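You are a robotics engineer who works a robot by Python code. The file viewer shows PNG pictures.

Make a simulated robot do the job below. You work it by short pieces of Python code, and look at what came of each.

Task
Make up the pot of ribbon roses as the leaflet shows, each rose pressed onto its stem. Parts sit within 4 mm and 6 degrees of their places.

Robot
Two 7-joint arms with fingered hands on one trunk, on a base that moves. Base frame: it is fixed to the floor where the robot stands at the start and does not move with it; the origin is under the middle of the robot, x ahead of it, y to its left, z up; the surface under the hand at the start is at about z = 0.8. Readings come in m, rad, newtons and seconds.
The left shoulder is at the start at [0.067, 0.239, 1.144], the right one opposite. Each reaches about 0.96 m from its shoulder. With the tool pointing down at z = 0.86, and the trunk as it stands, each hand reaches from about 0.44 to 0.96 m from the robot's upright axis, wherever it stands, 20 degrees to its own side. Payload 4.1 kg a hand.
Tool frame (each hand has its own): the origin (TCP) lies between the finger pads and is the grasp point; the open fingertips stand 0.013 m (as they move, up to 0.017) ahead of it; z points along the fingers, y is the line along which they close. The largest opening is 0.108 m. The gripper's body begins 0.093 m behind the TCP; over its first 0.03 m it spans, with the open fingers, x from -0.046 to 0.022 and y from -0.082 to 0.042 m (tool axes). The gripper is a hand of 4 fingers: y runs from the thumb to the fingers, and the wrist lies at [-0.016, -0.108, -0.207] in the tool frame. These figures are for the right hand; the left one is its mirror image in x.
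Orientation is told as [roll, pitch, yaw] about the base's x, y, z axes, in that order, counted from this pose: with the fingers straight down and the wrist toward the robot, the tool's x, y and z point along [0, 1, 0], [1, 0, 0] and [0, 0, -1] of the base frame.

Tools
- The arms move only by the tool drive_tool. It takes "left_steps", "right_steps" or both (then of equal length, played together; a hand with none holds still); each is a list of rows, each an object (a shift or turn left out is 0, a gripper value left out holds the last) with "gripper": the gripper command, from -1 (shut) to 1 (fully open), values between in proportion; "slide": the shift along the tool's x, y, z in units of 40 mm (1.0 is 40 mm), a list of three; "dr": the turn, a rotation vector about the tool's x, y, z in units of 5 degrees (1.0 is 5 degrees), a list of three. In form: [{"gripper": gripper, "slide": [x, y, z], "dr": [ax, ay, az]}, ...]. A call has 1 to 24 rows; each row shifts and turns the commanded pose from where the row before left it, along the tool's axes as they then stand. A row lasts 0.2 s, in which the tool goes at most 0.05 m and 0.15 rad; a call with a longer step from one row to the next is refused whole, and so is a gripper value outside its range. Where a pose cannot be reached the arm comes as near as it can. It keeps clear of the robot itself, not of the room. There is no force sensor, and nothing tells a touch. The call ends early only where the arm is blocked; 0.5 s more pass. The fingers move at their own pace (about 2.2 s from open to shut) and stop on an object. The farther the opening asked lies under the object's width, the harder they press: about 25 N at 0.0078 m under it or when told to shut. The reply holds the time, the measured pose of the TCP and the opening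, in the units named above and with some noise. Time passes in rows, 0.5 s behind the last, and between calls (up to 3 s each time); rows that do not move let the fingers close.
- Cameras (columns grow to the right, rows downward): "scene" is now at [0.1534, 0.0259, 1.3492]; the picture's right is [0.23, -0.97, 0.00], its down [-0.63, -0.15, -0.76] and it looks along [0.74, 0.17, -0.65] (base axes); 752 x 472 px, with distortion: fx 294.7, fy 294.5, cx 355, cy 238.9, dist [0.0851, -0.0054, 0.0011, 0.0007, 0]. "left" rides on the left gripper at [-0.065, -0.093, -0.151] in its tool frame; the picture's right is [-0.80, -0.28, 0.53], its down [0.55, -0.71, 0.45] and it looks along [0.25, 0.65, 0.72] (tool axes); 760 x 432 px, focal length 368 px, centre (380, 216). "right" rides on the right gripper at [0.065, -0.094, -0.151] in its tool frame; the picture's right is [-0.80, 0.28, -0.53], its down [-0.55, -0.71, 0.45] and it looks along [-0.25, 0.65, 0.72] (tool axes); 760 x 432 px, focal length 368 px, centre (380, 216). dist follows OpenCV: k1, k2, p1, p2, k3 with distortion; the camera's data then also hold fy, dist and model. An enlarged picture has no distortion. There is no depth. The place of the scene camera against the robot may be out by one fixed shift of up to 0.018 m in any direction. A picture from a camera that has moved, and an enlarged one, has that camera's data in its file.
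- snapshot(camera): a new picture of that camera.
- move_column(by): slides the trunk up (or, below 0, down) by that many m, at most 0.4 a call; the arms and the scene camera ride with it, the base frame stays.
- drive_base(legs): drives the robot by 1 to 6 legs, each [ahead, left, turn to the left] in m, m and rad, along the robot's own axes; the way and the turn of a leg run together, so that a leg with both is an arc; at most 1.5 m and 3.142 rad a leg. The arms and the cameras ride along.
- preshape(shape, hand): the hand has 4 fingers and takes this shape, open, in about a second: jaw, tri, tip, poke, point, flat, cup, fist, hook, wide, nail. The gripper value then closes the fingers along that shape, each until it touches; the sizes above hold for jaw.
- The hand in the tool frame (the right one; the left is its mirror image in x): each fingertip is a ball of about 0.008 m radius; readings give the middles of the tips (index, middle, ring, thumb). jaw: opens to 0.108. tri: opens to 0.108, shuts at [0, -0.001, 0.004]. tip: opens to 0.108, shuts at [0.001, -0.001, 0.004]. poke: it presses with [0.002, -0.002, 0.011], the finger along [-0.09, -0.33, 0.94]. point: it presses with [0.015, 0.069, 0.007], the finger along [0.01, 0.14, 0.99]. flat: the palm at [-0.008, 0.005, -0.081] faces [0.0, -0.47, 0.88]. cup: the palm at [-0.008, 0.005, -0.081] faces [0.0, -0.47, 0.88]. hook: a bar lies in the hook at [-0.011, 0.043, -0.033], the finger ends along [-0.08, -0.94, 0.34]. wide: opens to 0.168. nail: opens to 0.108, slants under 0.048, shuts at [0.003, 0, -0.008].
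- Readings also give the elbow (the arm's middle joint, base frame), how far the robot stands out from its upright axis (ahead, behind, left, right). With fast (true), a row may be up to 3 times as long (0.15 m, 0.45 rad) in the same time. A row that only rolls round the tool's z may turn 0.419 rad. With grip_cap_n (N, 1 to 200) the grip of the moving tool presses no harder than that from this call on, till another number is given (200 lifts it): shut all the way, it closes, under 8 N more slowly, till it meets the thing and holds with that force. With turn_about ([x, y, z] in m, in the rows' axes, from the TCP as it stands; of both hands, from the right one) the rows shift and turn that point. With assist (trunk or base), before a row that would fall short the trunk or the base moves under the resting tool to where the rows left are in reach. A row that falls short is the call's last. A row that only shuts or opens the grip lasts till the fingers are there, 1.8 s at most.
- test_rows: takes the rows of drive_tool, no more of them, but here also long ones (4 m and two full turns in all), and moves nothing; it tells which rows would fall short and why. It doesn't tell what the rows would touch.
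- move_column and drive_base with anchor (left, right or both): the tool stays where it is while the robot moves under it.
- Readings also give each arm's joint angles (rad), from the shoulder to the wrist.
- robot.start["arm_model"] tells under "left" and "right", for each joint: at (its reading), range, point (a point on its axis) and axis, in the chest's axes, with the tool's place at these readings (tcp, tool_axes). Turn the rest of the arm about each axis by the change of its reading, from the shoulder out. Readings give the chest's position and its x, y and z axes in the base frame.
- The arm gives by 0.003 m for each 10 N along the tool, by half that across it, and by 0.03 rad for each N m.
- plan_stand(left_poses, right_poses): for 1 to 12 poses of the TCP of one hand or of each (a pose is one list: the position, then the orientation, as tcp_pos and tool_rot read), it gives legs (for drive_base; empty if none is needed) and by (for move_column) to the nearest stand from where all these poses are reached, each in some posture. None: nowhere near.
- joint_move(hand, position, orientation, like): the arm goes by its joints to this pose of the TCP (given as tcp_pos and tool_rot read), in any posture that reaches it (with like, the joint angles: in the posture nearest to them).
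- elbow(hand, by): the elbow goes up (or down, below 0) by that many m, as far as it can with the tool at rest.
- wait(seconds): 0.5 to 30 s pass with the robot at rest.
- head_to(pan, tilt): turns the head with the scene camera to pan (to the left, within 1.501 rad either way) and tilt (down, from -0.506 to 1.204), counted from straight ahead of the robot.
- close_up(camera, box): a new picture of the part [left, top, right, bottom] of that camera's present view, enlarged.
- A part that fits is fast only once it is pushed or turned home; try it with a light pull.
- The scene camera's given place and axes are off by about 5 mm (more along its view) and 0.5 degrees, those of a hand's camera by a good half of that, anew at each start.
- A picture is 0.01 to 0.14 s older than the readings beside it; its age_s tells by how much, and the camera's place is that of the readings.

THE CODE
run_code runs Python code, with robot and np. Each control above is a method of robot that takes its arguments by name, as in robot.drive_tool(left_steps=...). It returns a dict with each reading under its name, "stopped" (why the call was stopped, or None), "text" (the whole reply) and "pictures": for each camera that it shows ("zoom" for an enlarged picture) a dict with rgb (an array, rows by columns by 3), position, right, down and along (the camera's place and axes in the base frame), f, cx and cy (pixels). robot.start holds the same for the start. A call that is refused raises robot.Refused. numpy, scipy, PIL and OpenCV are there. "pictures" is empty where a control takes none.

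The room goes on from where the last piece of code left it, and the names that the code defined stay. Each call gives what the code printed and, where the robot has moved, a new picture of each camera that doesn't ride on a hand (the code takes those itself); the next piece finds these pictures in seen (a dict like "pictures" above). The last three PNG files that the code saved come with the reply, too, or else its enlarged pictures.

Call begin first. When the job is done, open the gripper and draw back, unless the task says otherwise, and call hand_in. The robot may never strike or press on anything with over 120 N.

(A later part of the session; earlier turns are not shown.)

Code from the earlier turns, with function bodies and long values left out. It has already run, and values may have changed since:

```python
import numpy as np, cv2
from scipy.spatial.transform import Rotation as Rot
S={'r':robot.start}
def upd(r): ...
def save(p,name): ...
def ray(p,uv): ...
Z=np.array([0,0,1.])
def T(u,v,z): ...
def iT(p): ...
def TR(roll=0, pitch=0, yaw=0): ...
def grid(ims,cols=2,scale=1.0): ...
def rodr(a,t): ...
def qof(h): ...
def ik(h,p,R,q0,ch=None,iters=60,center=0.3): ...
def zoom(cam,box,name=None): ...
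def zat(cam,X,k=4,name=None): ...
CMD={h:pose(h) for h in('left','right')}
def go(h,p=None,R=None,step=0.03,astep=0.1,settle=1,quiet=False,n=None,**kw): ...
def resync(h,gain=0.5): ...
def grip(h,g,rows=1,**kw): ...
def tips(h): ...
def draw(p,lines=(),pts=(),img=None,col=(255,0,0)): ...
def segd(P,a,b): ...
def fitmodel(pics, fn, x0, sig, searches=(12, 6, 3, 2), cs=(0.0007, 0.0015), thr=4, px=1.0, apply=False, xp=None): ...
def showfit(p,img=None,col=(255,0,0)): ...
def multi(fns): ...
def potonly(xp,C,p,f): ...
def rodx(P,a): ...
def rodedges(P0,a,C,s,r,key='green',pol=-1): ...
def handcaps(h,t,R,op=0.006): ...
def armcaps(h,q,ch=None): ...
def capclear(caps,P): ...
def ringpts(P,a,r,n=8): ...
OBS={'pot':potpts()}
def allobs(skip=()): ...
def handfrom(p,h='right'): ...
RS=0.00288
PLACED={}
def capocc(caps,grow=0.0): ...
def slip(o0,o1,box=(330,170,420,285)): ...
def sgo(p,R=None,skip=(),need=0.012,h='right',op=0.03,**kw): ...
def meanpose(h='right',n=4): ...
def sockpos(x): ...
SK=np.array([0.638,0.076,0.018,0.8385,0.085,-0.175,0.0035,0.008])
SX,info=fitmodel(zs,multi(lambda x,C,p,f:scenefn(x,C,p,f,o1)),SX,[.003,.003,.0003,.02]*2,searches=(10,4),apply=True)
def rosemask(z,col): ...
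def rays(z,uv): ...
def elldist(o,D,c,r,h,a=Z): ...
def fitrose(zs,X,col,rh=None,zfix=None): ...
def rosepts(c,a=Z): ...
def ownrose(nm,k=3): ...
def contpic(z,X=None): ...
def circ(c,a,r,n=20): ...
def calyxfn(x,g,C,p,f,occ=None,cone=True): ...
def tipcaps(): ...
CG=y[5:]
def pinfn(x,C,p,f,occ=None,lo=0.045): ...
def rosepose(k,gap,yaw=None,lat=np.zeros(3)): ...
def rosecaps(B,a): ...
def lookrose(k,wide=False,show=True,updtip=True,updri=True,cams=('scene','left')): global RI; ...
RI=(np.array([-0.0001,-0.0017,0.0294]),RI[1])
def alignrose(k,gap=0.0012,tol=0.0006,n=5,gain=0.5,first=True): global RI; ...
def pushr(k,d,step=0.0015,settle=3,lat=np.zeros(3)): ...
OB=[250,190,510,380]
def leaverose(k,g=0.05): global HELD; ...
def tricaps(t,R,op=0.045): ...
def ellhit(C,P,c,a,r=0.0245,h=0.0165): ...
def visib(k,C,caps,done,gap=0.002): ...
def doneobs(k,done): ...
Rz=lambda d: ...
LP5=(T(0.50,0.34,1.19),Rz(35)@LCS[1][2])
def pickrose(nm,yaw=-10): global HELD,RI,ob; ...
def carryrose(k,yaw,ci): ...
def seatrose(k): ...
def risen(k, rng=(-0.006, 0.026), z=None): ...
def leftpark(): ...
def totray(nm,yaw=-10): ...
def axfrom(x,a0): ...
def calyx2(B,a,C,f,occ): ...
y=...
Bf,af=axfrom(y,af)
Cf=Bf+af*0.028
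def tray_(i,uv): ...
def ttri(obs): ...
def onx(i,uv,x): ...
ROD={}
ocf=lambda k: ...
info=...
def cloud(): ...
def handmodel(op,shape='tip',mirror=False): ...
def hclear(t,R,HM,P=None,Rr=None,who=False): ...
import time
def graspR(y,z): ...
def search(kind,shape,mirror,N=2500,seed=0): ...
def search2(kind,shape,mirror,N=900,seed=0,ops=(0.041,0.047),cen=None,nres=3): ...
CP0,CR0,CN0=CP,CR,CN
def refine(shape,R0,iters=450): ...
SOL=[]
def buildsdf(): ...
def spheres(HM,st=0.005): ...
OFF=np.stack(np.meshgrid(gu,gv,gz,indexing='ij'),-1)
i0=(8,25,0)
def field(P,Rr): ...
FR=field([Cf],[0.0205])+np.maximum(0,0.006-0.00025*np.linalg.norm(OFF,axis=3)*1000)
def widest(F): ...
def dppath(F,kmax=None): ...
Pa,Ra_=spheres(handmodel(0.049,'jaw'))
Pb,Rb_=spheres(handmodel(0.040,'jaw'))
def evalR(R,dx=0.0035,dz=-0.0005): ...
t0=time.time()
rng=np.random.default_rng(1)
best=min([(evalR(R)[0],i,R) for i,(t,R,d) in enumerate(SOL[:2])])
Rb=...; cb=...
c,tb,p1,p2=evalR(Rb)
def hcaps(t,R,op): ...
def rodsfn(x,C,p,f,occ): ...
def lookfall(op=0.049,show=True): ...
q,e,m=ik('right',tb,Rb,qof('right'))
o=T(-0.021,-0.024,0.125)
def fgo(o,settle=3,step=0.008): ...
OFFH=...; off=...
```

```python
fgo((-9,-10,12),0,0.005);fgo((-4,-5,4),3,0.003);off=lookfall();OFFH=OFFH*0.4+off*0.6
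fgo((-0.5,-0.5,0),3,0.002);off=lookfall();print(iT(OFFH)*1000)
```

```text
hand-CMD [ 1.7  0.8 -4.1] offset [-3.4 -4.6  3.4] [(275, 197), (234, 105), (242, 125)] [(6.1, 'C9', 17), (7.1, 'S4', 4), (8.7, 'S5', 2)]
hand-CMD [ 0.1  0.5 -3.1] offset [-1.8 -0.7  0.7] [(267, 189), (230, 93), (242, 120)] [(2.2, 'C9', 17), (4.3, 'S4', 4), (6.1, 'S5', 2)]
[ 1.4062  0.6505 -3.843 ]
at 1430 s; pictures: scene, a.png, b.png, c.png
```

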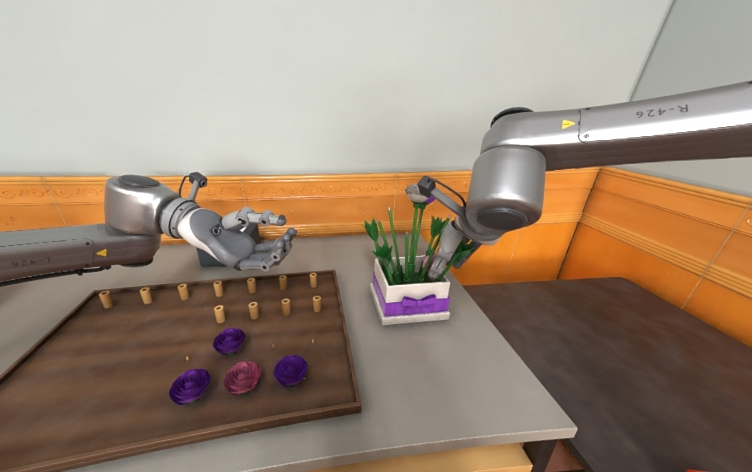

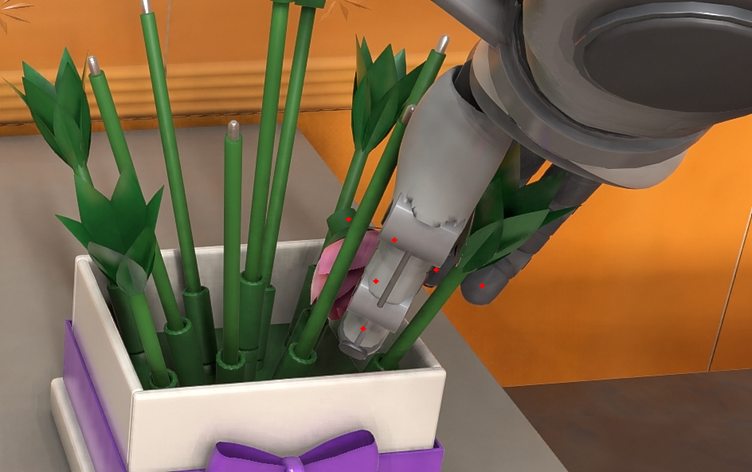

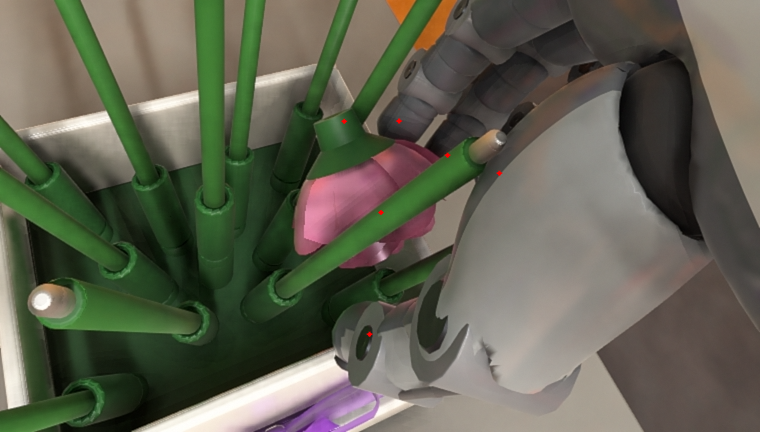

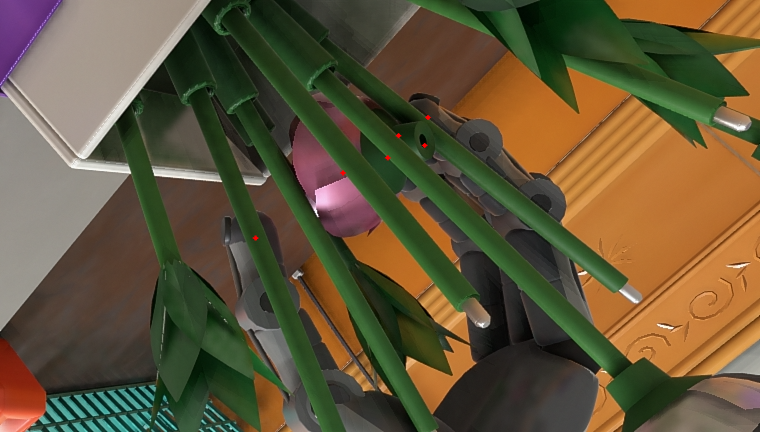

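```python
r=grip('right',0.041/0.054-1,rows=4,grip_cap_n=6);print(r['right_opening'],tips('right').round(1).tolist());oa=zoom('right',OB)
r=grip('right',0.028/0.054-1,rows=7,grip_cap_n=6);print(r['right_opening'],tips('right').round(1).tolist());ob=zoom('right',OB)
save(grid([oa['rgb'],ob['rgb']],2,0.85),'a.png');zat('scene',Cf+[0,0,0.02],5,'b.png');zat('left',Cf+[0,0,0.02],3.5,'c.png');
```

```text
0.0423 [[9.3, 28.3, 4.0], [-10.4, 29.2, 4.4], [-27.1, 29.8, 0.7], [-2.4, -30.8, 4.4]]
0.0353 [[8.1, 27.6, 4.2], [-11.1, 24.3, 3.8], [-28.3, 20.9, 0.4], [-0.9, -22.0, 2.3]]
at 1435 s; pictures: scene, a.png, b.png, c.png
```

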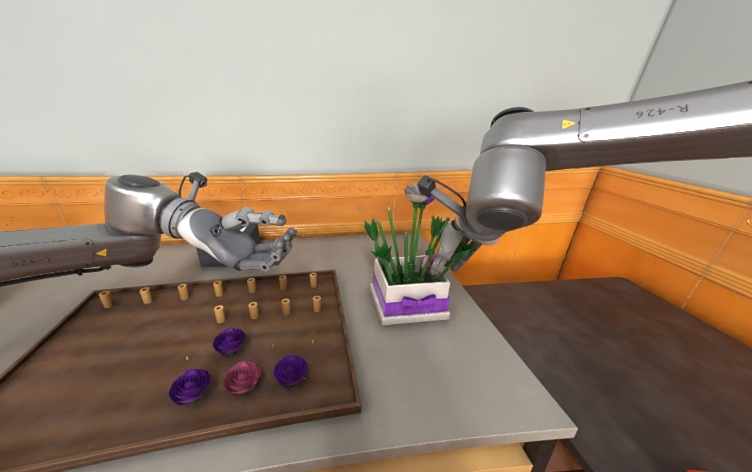

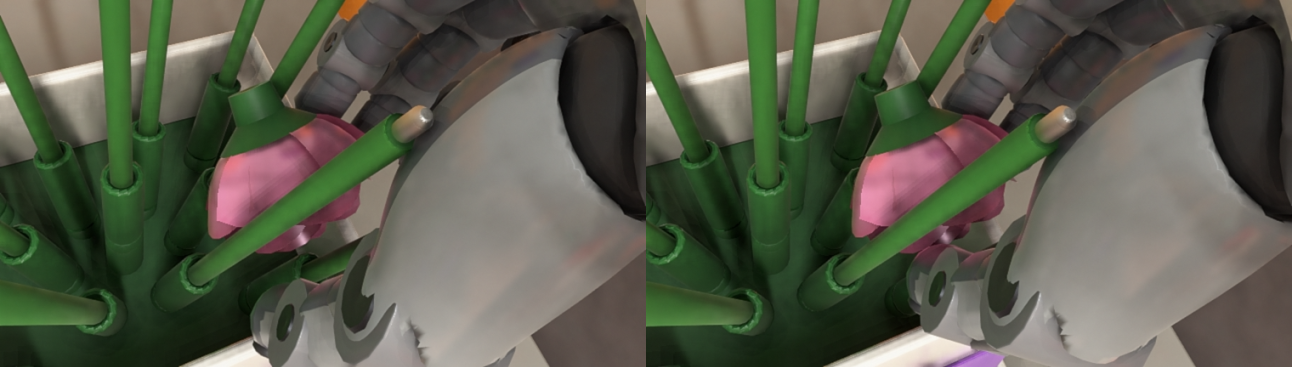

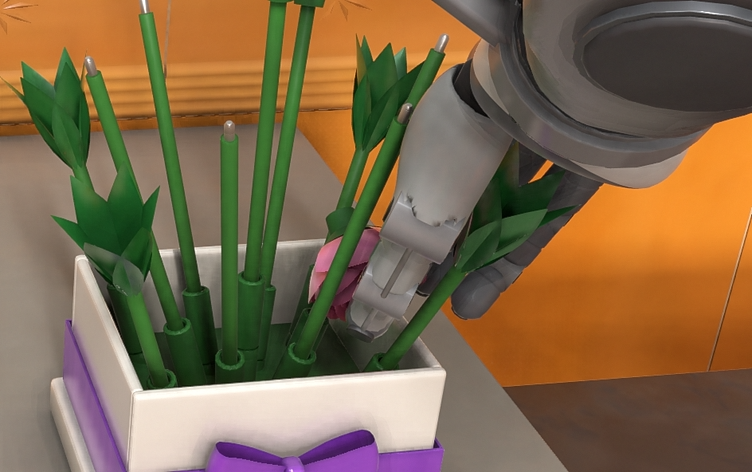

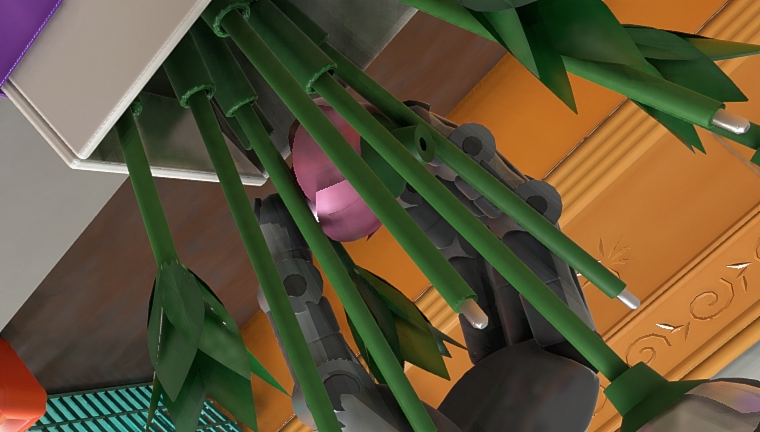

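```python
r=grip('right',0.016/0.054-1,rows=8,grip_cap_n=6);print(r['right_opening'],tips('right').round(1).tolist());oc_=zoom('right',OB)
save(grid([ob['rgb'],oc_['rgb']],2,0.85),'a.png');zat('scene',Cf+[0,0,0.02],5,'b.png');zat('left',Cf+[0,0,0.02],3.5,'c.png');
```

```text
0.0348 [[9.1, 27.7, 4.7], [-11.1, 24.3, 3.8], [-28.3, 20.9, 0.4], [-1.2, -21.7, 1.8]]
at 1437 s; pictures: scene, a.png, b.png, c.png
```

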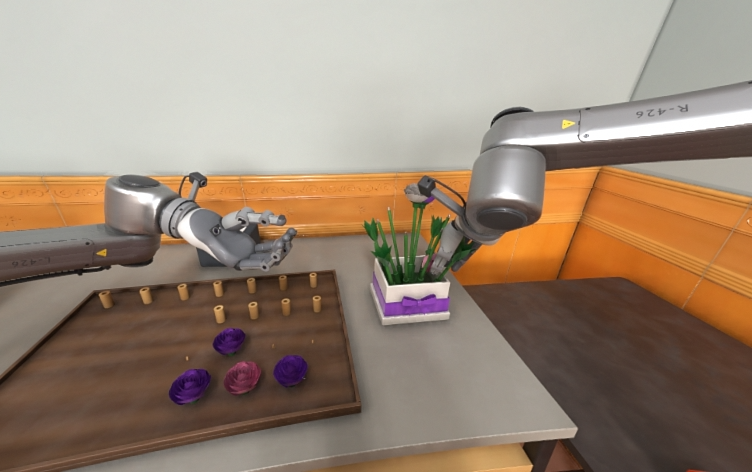

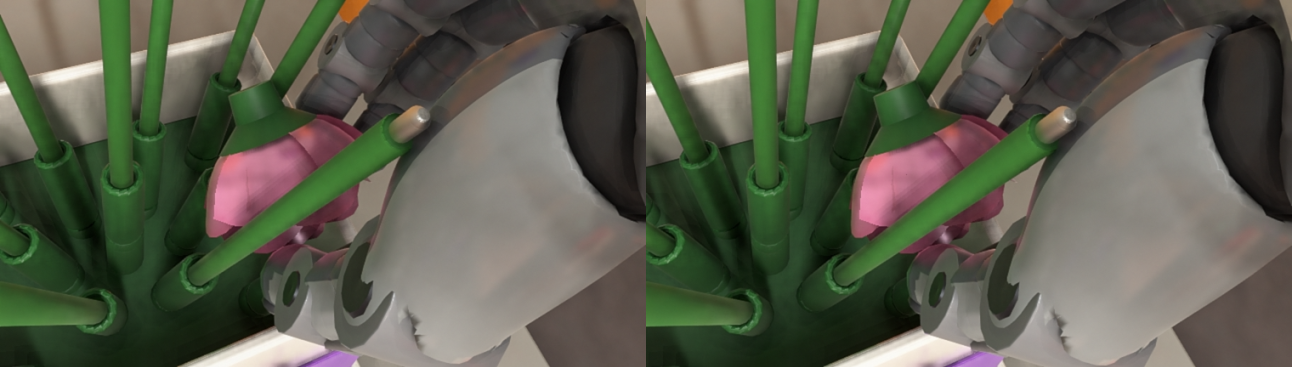

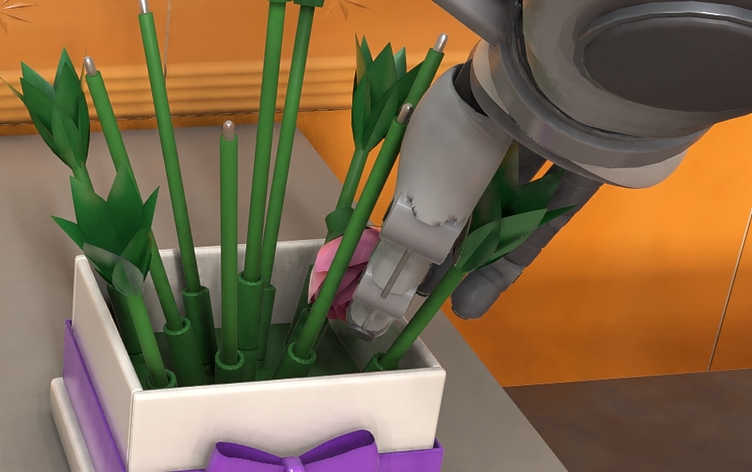

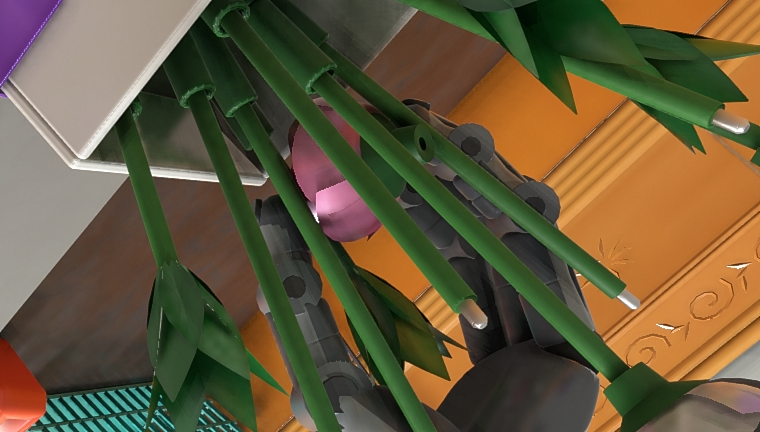

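```python
fgo((-1.5,-7,11),3,0.003);od=zoom('right',OB);print(S['r']['right_opening'],tips('right').round(1).tolist())
save(grid([oc_['rgb'],od['rgb']],2,0.85),'a.png');zat('scene',Cf+[0,0,0.02],5,'b.png');zat('left',Cf+[0,0,0.02],3.5,'c.png');
```

```text
0.0336 [[9.1, 26.0, 3.6], [-9.1, 24.2, 5.2], [-27.9, 20.2, 0.1], [-1.2, -23.1, 3.0]]
at 1439 s; pictures: scene, a.png, b.png, c.png
```

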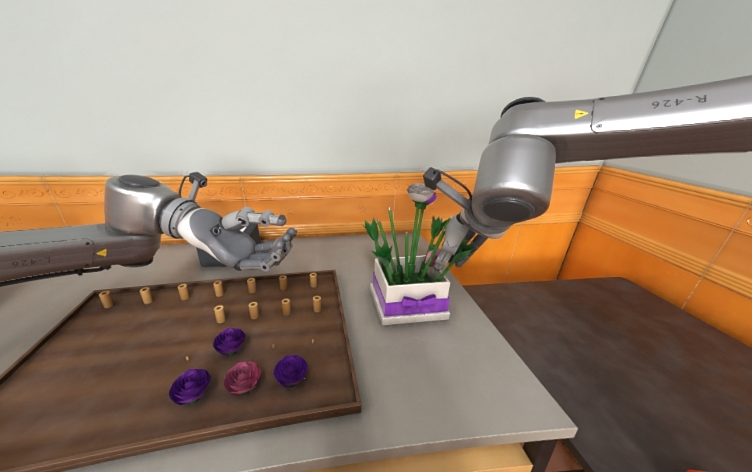

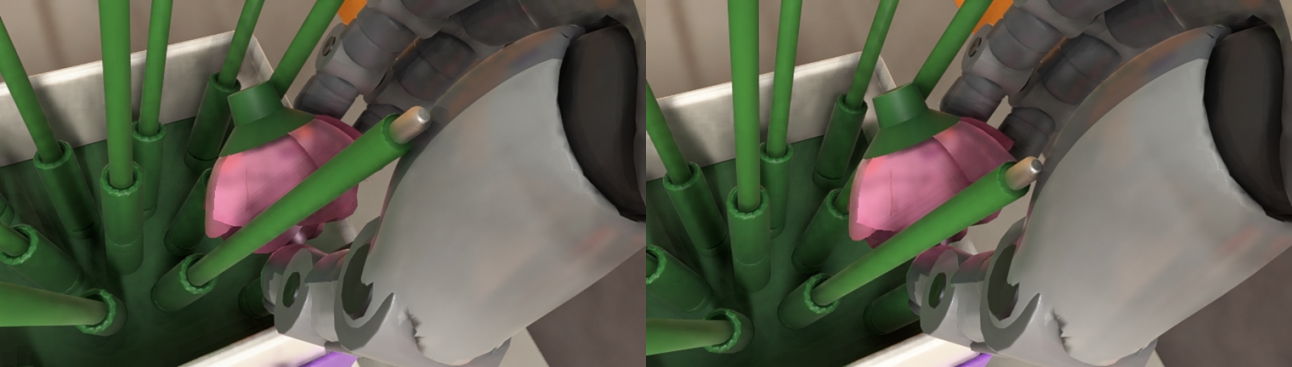

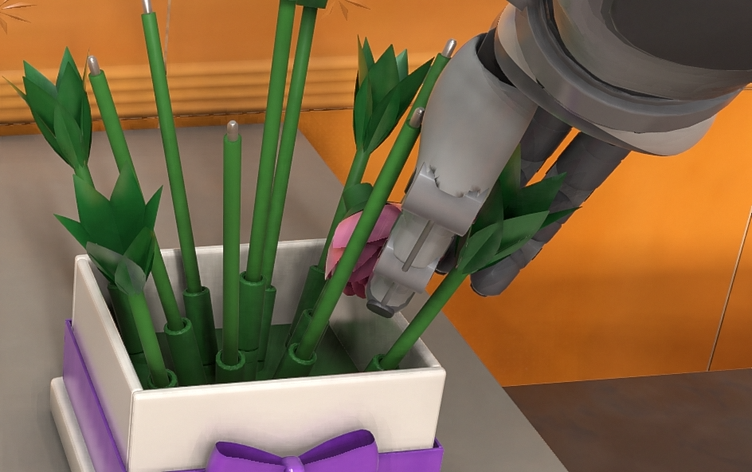

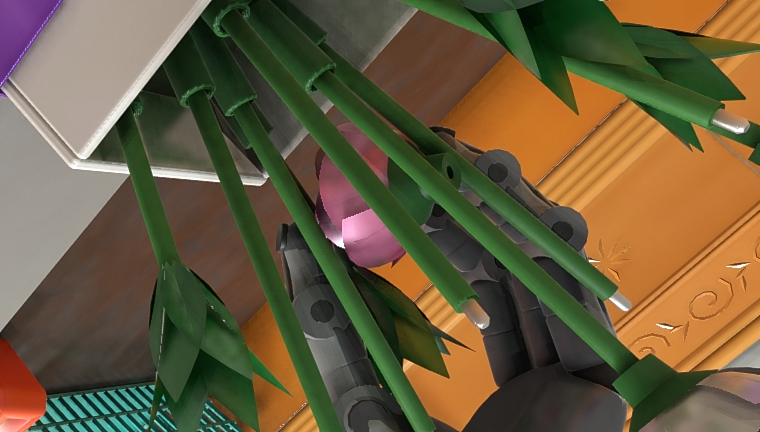

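```python
RB2=(245,95,400,200)
for i in range(2):
    upd(robot.wait(seconds=1.5));oe=zoom('right',OB);print(slip(od,oe,RB2),S['r']['right_opening'],tips('right').round(1).tolist())
save(grid([od['rgb'],oe['rgb']],2,0.85),'a.png')
```

```text
(0, 0, 1.0) 0.0336 [[9.1, 26.0, 3.6], [-9.1, 24.2, 5.2], [-27.9, 20.2, 0.1], [-0.8, -22.7, 2.0]]
(-1, 1, 0.99) 0.0327 [[9.1, 26.0, 3.6], [-10.5, 22.8, 5.0], [-27.9, 20.2, 0.1], [-0.6, -22.8, 3.0]]
at 1442 s; pictures: scene, a.png
```

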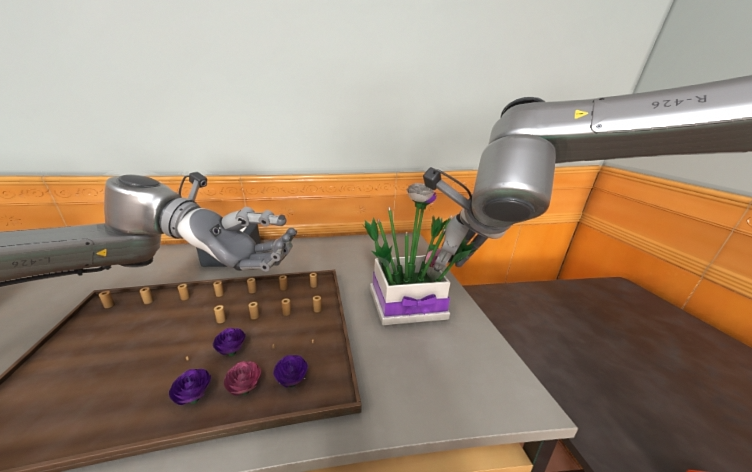

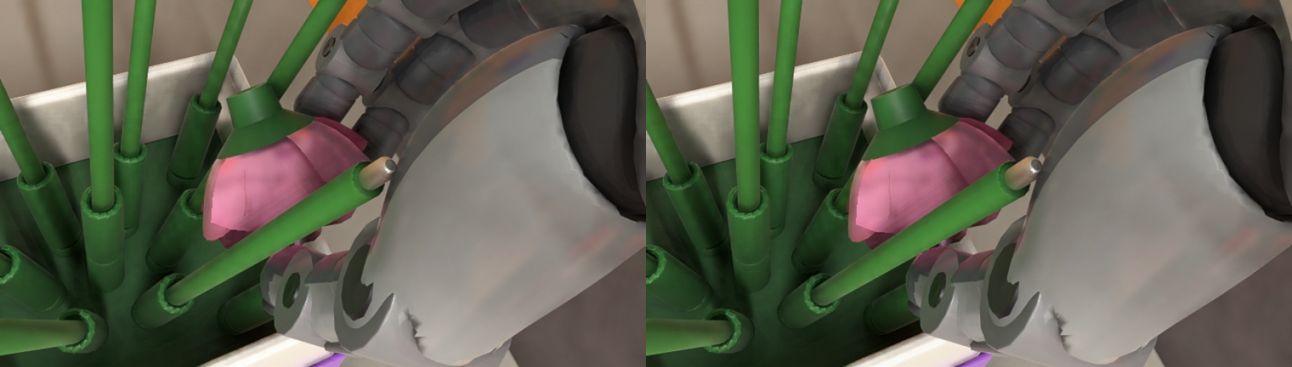

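```python
r=grip('right',0.016/0.054-1,rows=2,grip_cap_n=3.5);of=zoom('right',OB);print(slip(oe,of,RB2),r['right_opening'])
def subslip(o0,o1,box):
    l,t,r,b=box;m=cv2.matchTemplate(o1['rgb'][t-30:b+30,l-30:r+30],o0['rgb'][t:b,l:r],cv2.TM_CCOEFF_NORMED);j,i=np.unravel_index(m.argmax(),m.shape)
    if not(0<i<60 and 0<j<60): return (99,99,0)
    f=lambda a,b,c:0.5*(a-c)/(a-2*b+c)
    return round(float(i-30+f(*m[j,i-1:i+2])),1),round(float(j-30+f(*m[j-1:j+2,i])),1),round(float(m.max()),2)
for i in range(2):
    upd(robot.wait(seconds=1.5));og=zoom('right',OB);print(subslip(of,og,RB2),S['r']['right_opening'],tips('right').round(1).tolist())
save(grid([of['rgb'],og['rgb']],2,0.85),'a.png')
```

```text
(-1, 1, 0.96) 0.033
(0.7, -1.2, 0.98) 0.0333 [[9.1, 27.6, 4.0], [-9.5, 24.3, 5.0], [-27.9, 20.2, 0.1], [-0.6, -22.8, 3.0]]
(0.7, -1.2, 0.98) 0.0333 [[9.1, 27.6, 4.0], [-9.5, 24.3, 5.0], [-27.9, 20.2, 0.1], [-0.6, -22.8, 3.0]]
at 1446 s; pictures: scene, a.png
```

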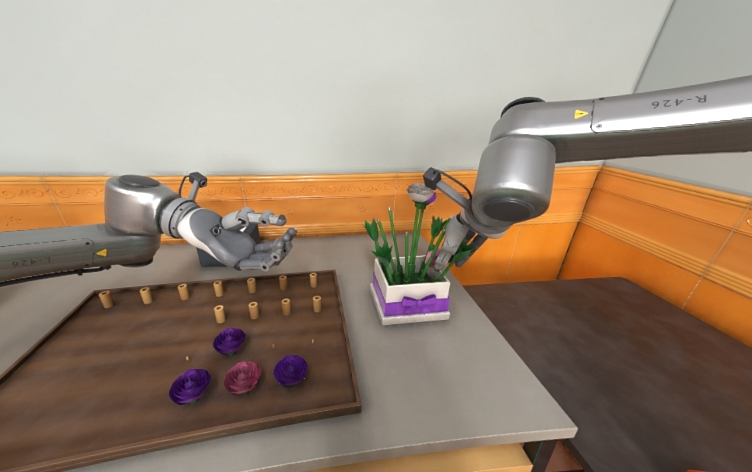

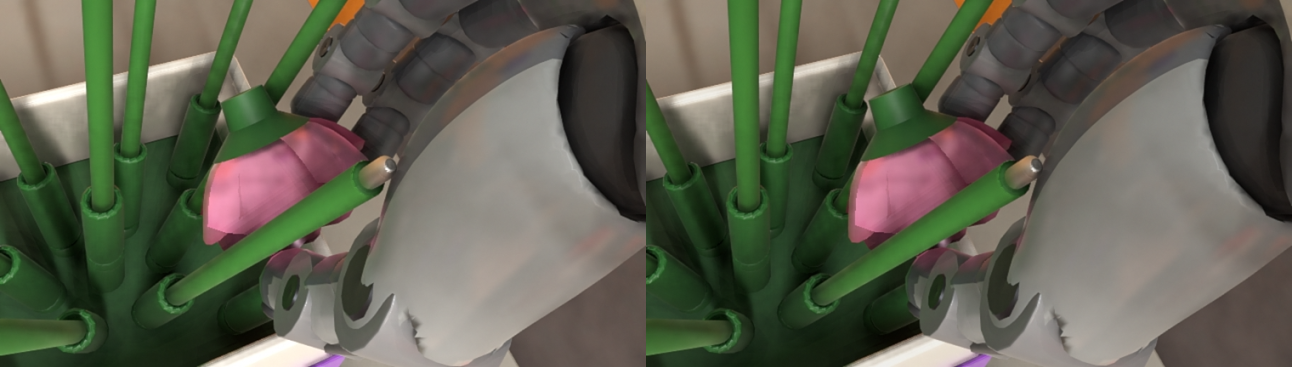

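```python
fgo((-1.5,-9.5,22),0,0.005);fgo((-1.5,-13,35),0,0.005);fgo((-1.5,-17,50),2,0.005);oh=zoom('right',OB);print(subslip(og,oh,RB2),S['r']['right_opening'],tips('right').round(1).tolist())
save(grid([og['rgb'],oh['rgb']],2,0.85),'a.png');zat('scene',Cf+[0,0,0.04],5,'b.png');zat('left',Cf+[0,0,0.04],3.5,'c.png');
```

```text
(1.9, 0.4, 0.75) 0.0326 [[7.6, 26.7, 4.7], [-9.5, 24.3, 5.0], [-27.9, 20.2, 0.1], [-0.6, -22.8, 3.0]]
at 1450 s; pictures: scene, a.png, b.png, c.png
```

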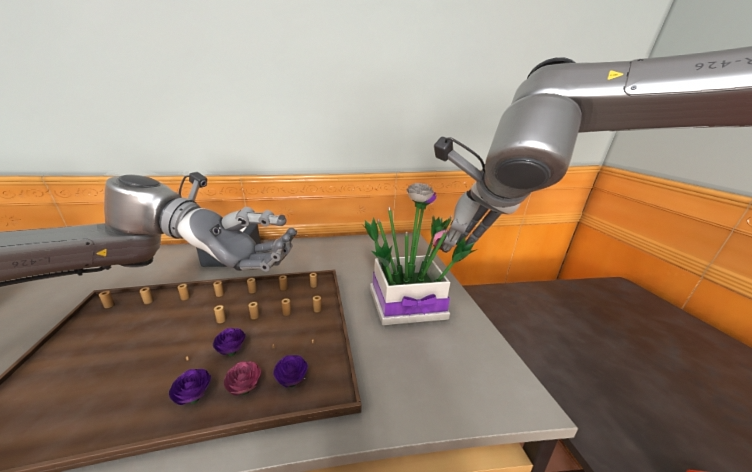

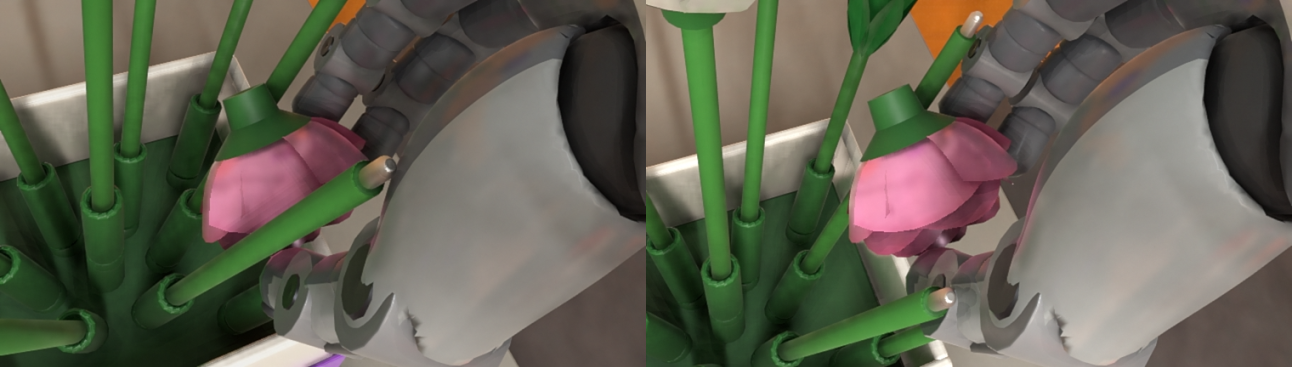

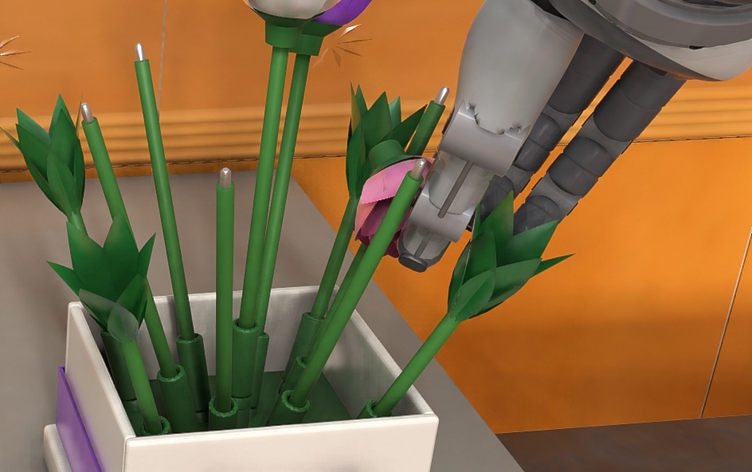

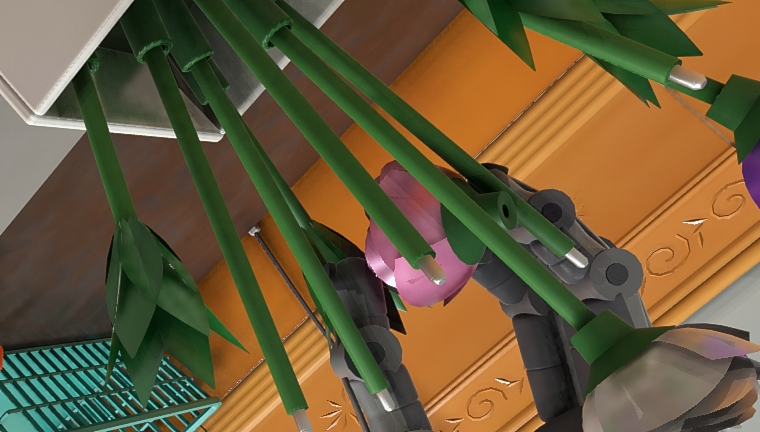

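```python
fgo((-1,-22,66),0,0.006);fgo((-1,-28,84),0,0.006);fgo((-2,-30,100),0,0.008);fgo((-6,-29,122),0,0.01)
oi=zoom('right',OB);print(subslip(oh,oi,RB2),S['r']['right_opening']);del OBS['fallen']
HELD=[(np.array([0.004,0,0.003]),np.array([0.02,0.012,0]),0.022)]
if S['r']['right_opening']>0.028:
    go('right',T(0.52,-0.30,1.04),step=0.025,settle=0,quiet=True)
    sgo(T(0.52,-0.12,0.98),TR(0,0,-42),op=0.035,step=0.03,astep=0.08,settle=0,quiet=True)
    sgo(T(0.555,-0.06,0.875),op=0.035,need=0.005,step=0.025,settle=2,quiet=True)
oj=zoom('right',OB);print(subslip(oh,oj,RB2),S['r']['right_opening'],tips('right').round(1).tolist())
save(grid([oi['rgb'],oj['rgb']],2,0.85),'a.png');zat('left',CMD['right'][0],3,'b.png');
```

```text
(1.4, 0.2, 0.8) 0.0334
(-1.9, -1.0, 0.72) 0.0333 [[9.1, 26.8, 3.2], [-9.3, 22.9, 4.7], [-27.9, 20.2, 0.1], [-0.6, -22.8, 3.0]]
at 1461 s; pictures: scene, a.png, b.png
```

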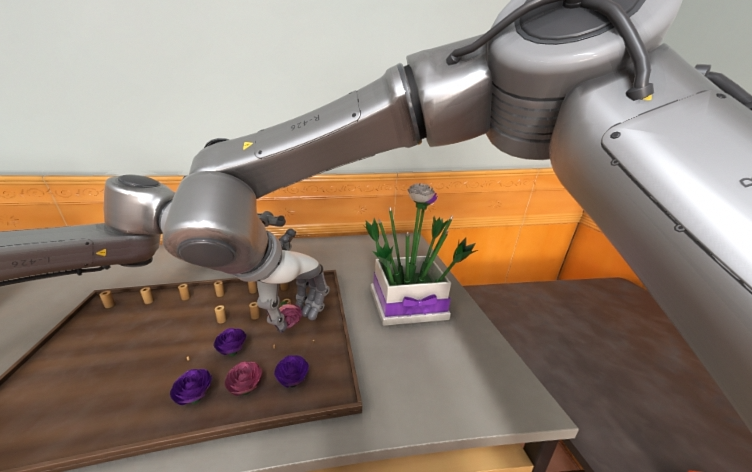

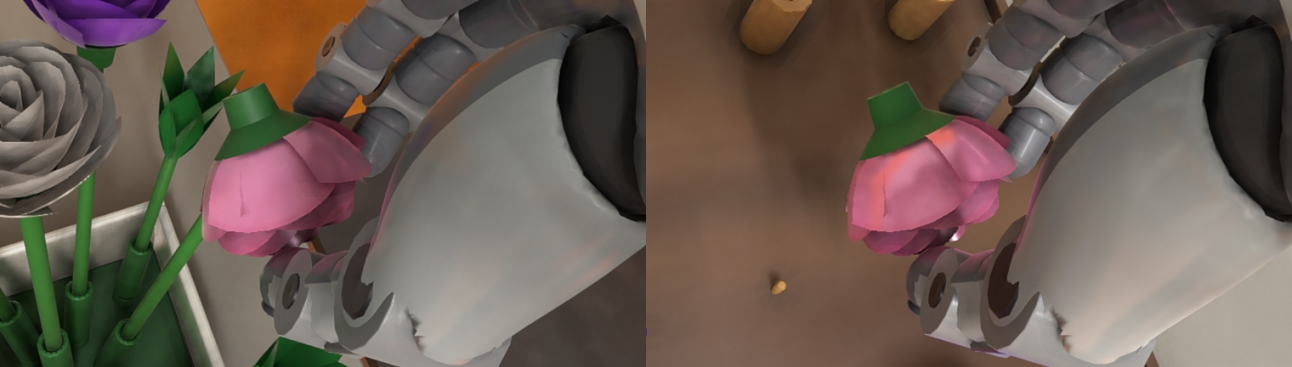

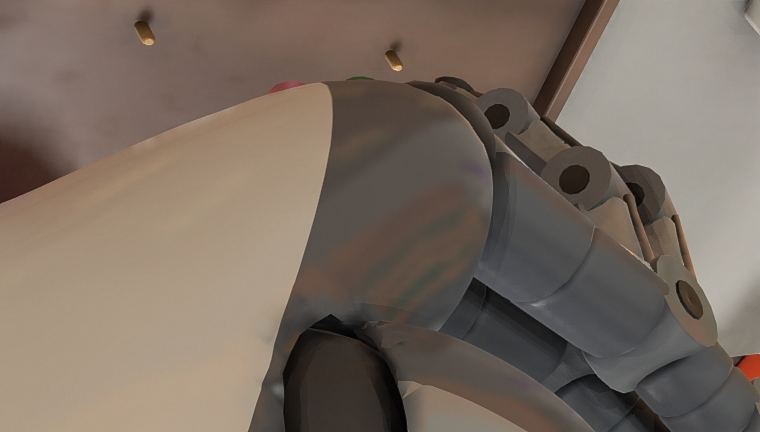

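```python
def armdist(pl,Rl,ql=None):
    ql=ik('left',pl,Rl,qof('left'),iters=15,center=0.05)[0];L=handcaps('left',pl,Rl,0.02)+armcaps('left',ql);Rr=handcaps('right',*CMD['right'],0.04)+armcaps('right',qof('right'))
    return min(segd(np.array([a+(b-a)*s for s in np.linspace(0,1,6)]),c,d)-r-r2 for a,b,r in L for c,d,r2 in Rr)
pl,Rl=CMD['left'];way=[pl,T(0.66,0.0,1.04),T(0.68,0.16,1.12),T(0.60,0.30,1.18)]
print([[round(armdist(a+(b-a)*s,Rl)*1000) for s in(0,0.33,0.66,1)] for a,b in zip(way,way[1:])],round(armdist(*LP5)*1000))
print([round(ik('left',w,Rl,qof('left'))[2],2) for w in way])
sgo(way[1],h='left',need=0.03,settle=0,quiet=True);sgo(way[2],Rz(10)@Rl,h='left',need=0.03,settle=0,quiet=True);sgo(way[3],Rz(28)@Rl,h='left',need=0.03,settle=0,quiet=True);sgo(*LP5,h='left',need=0.03,settle=1,quiet=True)
ok_=zoom('right',OB);print(subslip(oj,ok_,RB2));zsc=zat('scene',CMD['right'][0],6,'a.png');zo=zat('right',CMD['right'][0]+CMD['right'][1]@[0.01,0.005,0],5,'b.png')
```

```text
[[-3, 26, 55, 86], [86, 96, 119, 156], [156, 169, 196, 234]] 264
[np.float64(0.82), np.float64(0.52), np.float64(0.0), np.float64(0.0)]
Traceback (most recent call last):
  File "code257", line 7, in <module>
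    sgo(way[1],h='left',need=0.03,settle=0,quiet=True);sgo(way[2],Rz(10)@Rl,h='left',need=0.03,settle=0,quiet=True);sgo(way[3],Rz(28)@Rl,h='left',need=0.03,settle=0,quiet=True);sgo(*LP5,h='left',need=0.03,settle=1,quiet=True)
                                                       ~~~^^^^^^^^^^^^^^^^^^^^^^^^^^^^^^^^^^^^^^^^^^^^^^^^^^^^^^^^^
  File "code105", line 13, in sgo
    if c<need: raise Halt('clearance %.1f mm'%(c*1000))
               ^^^^^^^^^^^^^^^^^^^^^^^^^^^^^^^^^^^^^^^^
Halt: clearance 24.8 mm
at 1463 s; pictures: scene
```

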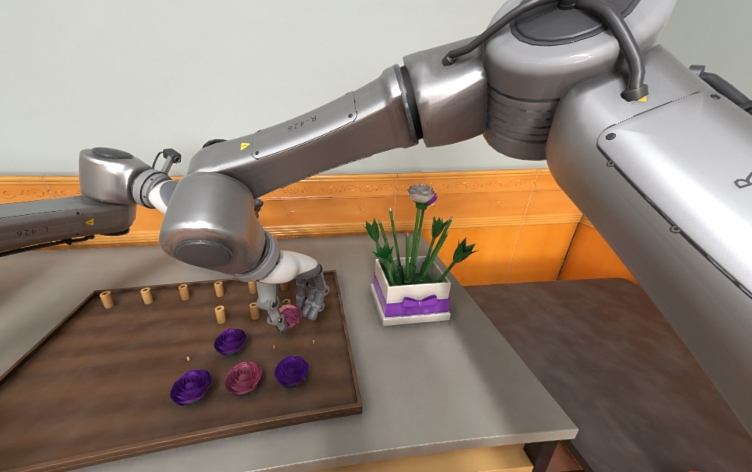

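```python
w=T(0.63,0.15,1.15);print(armdist(w,Rz(22)@Rl))
sgo(w,Rz(22)@Rl,h='left',need=0.03,settle=0,quiet=True);sgo(*LP5,h='left',need=0.03,settle=1,quiet=True)
ok_=zoom('right',OB);print(subslip(oj,ok_,RB2));zsc=zat('scene',CMD['right'][0],6,'a.png');zo=zat('right',CMD['right'][0]+CMD['right'][1]@[0.01,0.005,0],5,'b.png')
```

```text
0.1137597333174041
(-0.8, -0.9, 0.99)
at 1468 s; pictures: scene, a.png, b.png
```

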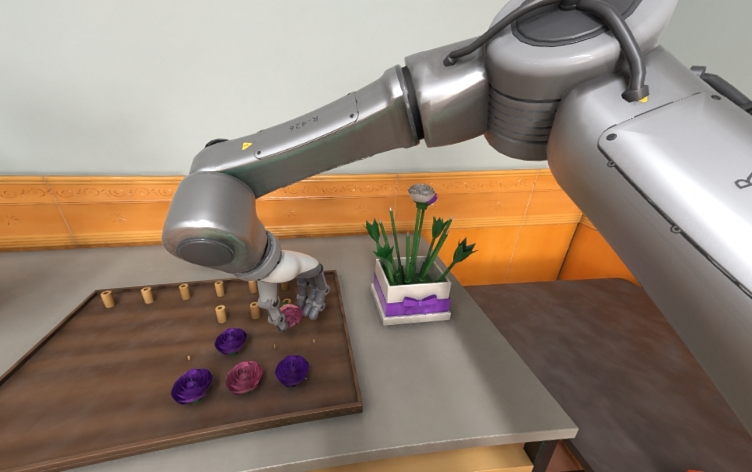

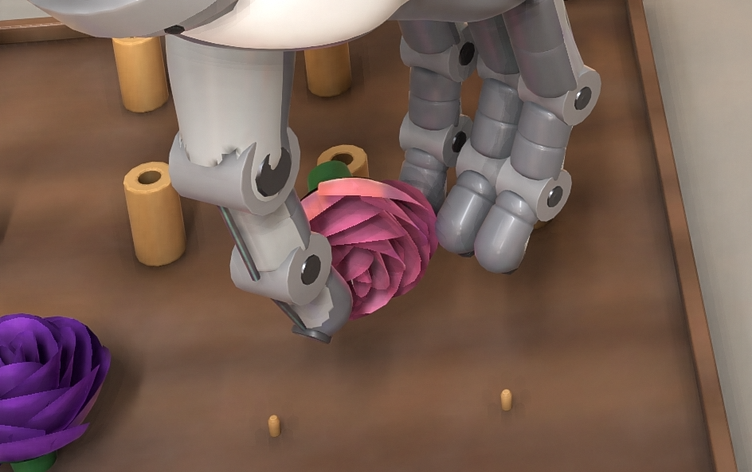

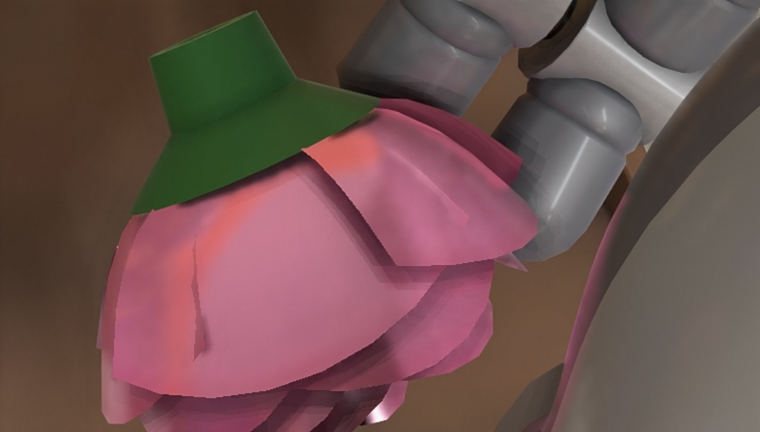

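```python
t,R=handfrom(zo);o,d=ray(zo,(204,35));w=np.hypot(257-150,58-11);dist=0.012*zo['f']/w;B=o+d*dist;print((R.T@(B-t)*1000).round(1))
o,d2=ray(zo,(256,158));a=d2*1.0-d*(d2@d);a/=np.linalg.norm(a);print(R.T@a)
def calyx3(B,a,C,f):
    x=rodx(B,a);E=[];r0,rh,r1,h1,r2,h2=CG
    m=np.cross(a,B-C);m/=np.linalg.norm(m);s_=np.linspace(0.0008,0.008,7);rr=r0+(r1-r0)*s_/h1
    for sg in(1,-1): E.append([B+np.outer(s_,a)+sg*np.outer(rr,m),np.tile(a,(7,1)),np.tile(sg*m,(7,1)),np.ones(7,bool),'green',-1])
    P,Tn,D=circ(B,a,r0,28);near=np.einsum('ij,ij->i',D,C-P)/np.linalg.norm(C-B);E.append([P,Tn,D*0.05-a,(near<-0.3) if (C-B)@a<0 else (near>0.3),'green',-1])
    P,Tn,D=circ(B+a*h2,a,r2,36);near=np.einsum('ij,ij->i',D,C-P)/np.linalg.norm(C-B);E.append([P,Tn,a,near>0.3,'green',-1])
    return E
zo['cs']=(1e-5,1e-5)
y,info=fitmodel([zo],multi(lambda x,C,p,f:calyx3(*axfrom(x,a),C,f)),np.r_[B,0,0],[.004]*3+[.2,.2],searches=(30,12,5))
B,a=axfrom(y,a);RI=(R.T@(B-t),R.T@a);print((RI[0]*1000).round(1),RI[1].round(2),((RI[0]+RI[1]*0.027)*1000).round(1),info)
save(showfit(zo),'a.png');save(draw(zsc,[[B,B+a*0.04]],[B+a*0.027]),'b.png')
```

```text
[32.7 14.2  0.1]
[-0.8128 -0.5447  0.2065]
Traceback (most recent call last):
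  File "code259", line 11, in <module>
    y,info=fitmodel([zo],multi(lambda x,C,p,f:calyx3(*axfrom(x,a),C,f)),np.r_[B,0,0],[.004]*3+[.2,.2],searches=(30,12,5))
           ~~~~~~~~^^^^^^^^^^^^^^^^^^^^^^^^^^^^^^^^^^^^^^^^^^^^^^^^^^^^^^^^^^^^^^^^^^^^^^^^^^^^^^^^^^^^^^^^^^^^^^^^^^^^^^
  File "code56", line 37, in fitmodel
    cp=cpose(p,y[nx+6*i:nx+6*i+6]);P,Tn,No,vis,key,pol=fn(y[:nx],p['position'],p,True)
                                                       ~~^^^^^^^^^^^^^^^^^^^^^^^^^^^^^
  File "code63", line 11, in fn
    E=fns(x,C,p,f);out=[np.concatenate([e[k] for e in E]) for k in range(4)]
                        ~~~~~~~~~~~~~~^^^^^^^^^^^^^^^^^^^
ValueError: all the input arrays must have same number of dimensions, but the array at index 0 has 2 dimension(s) and the array at index 3 has 1 dimension(s)
at 1468 s; pictures: none, as the robot has not moved
```

```python
OBS['sock']=np.vstack([ringpts(x,Z,0.008,6) for x in sockpos(SK)])
R0_=TR(0,0,-36);fd=R0_@np.array([0.83,0.56,0]);Rl_=rodr(np.cross(Z,fd)/np.linalg.norm(np.cross(Z,fd)),np.radians(27))@R0_;print(iT(Rl_@np.array([-0.81,-0.54,0.21])).round(2))
pl_=T(0.568,-0.062,0.8365);HELD=[]
print(capclear(hcaps(pl_,Rl_,0.05),allobs()))
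sgo(pl_+[0,0,0.03],Rl_,need=0.003,op=0.035,step=0.01,astep=0.06,settle=1,quiet=True)
go('right',pl_+[0,0,0.006],step=0.006,settle=2,quiet=True);o0=zoom('right',OB);d0=(meanpose(n=2)-CMD['right'][0])[2];print(d0*1000)
for i in range(5):
    go('right',CMD['right'][0]-[0,0,0.002],step=0.002,settle=2,quiet=True);d=(meanpose(n=1)-CMD['right'][0])[2];sl=subslip(o0,zoom('right',OB),RB2);print(CMD['right'][0][2].round(4),round(d*1000,1),sl)
    if d-d0>0.0013 or np.hypot(*sl[:2])>3: break
save(zoom('right',OB),'a.png');zat('scene',CMD['right'][0],6,'b.png');
```

```text
[-0.9  -0.33  0.25]
0.02084018781081579
-3.0000000000000027
0.8405 -2.7 (-4.5, -11.3, 0.34)
at 1475 s; pictures: scene, a.png, b.png
```

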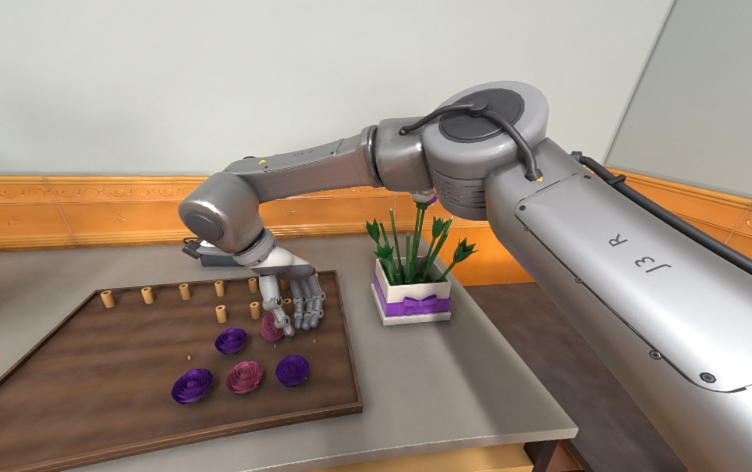

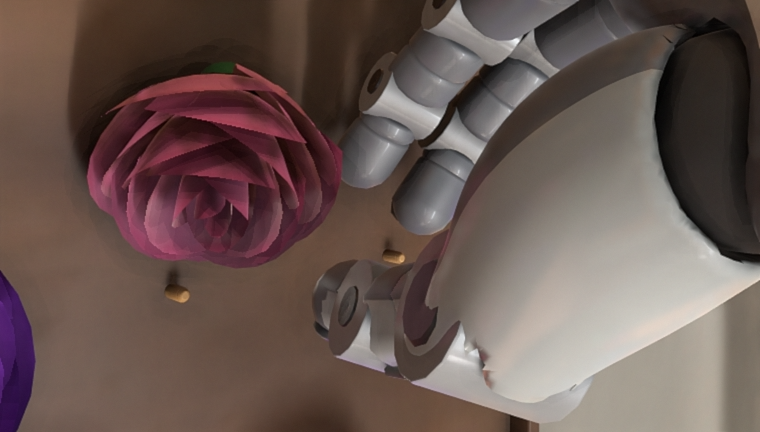

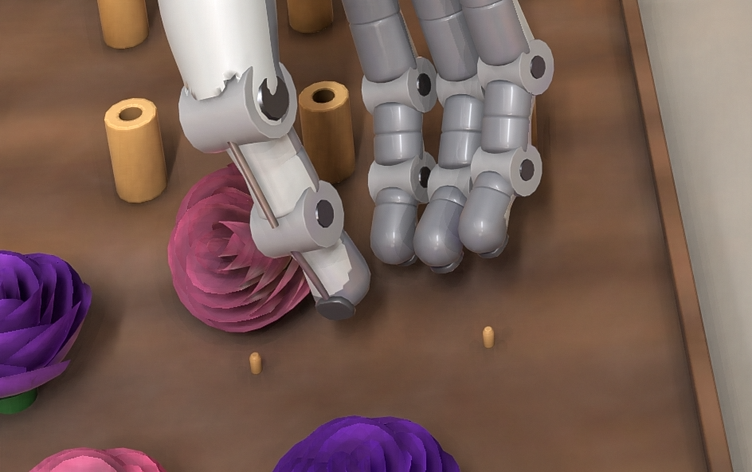

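```python
go('right',CMD['right'][0]+T(0,-0.012,0.012),step=0.005,settle=0,quiet=True)
sgo(CMD['right'][0]+[0,0,0.07],need=0.003,op=0.03,step=0.015,settle=0,quiet=True)
sgo(T(0.53,-0.06,0.96),TR(0,0,-15),op=0.03,settle=0,quiet=True)
upd(robot.preshape(shape='tri',hand='right'));grip('right',0.15,rows=2);resync('right',0.8)
zk=zat('right',T(0.58,-0.025,0.83),3,'a.png');zk2=zat('scene',T(0.58,-0.025,0.83),6,'b.png')
x,e=fitrose([zk],T(0.58,-0.025,0.83),'pink',rh=(0.022,0.02),zfix=0.829);print(iT(x[:3]),e);K1C=x[:3]
OBS['K1']=np.vstack([ringpts(K1C+[0,0,h],Z,r,12) for h,r in[(0,0.025),(0.015,0.018),(0.022,0.005)]])
zat('scene',T(0.647,-0.29,0.95),3.5,'c.png');
```

```text
[ 0.5821 -0.0232  0.829 ] [1.01]
at 1482 s; pictures: scene, a.png, b.png, c.png
```

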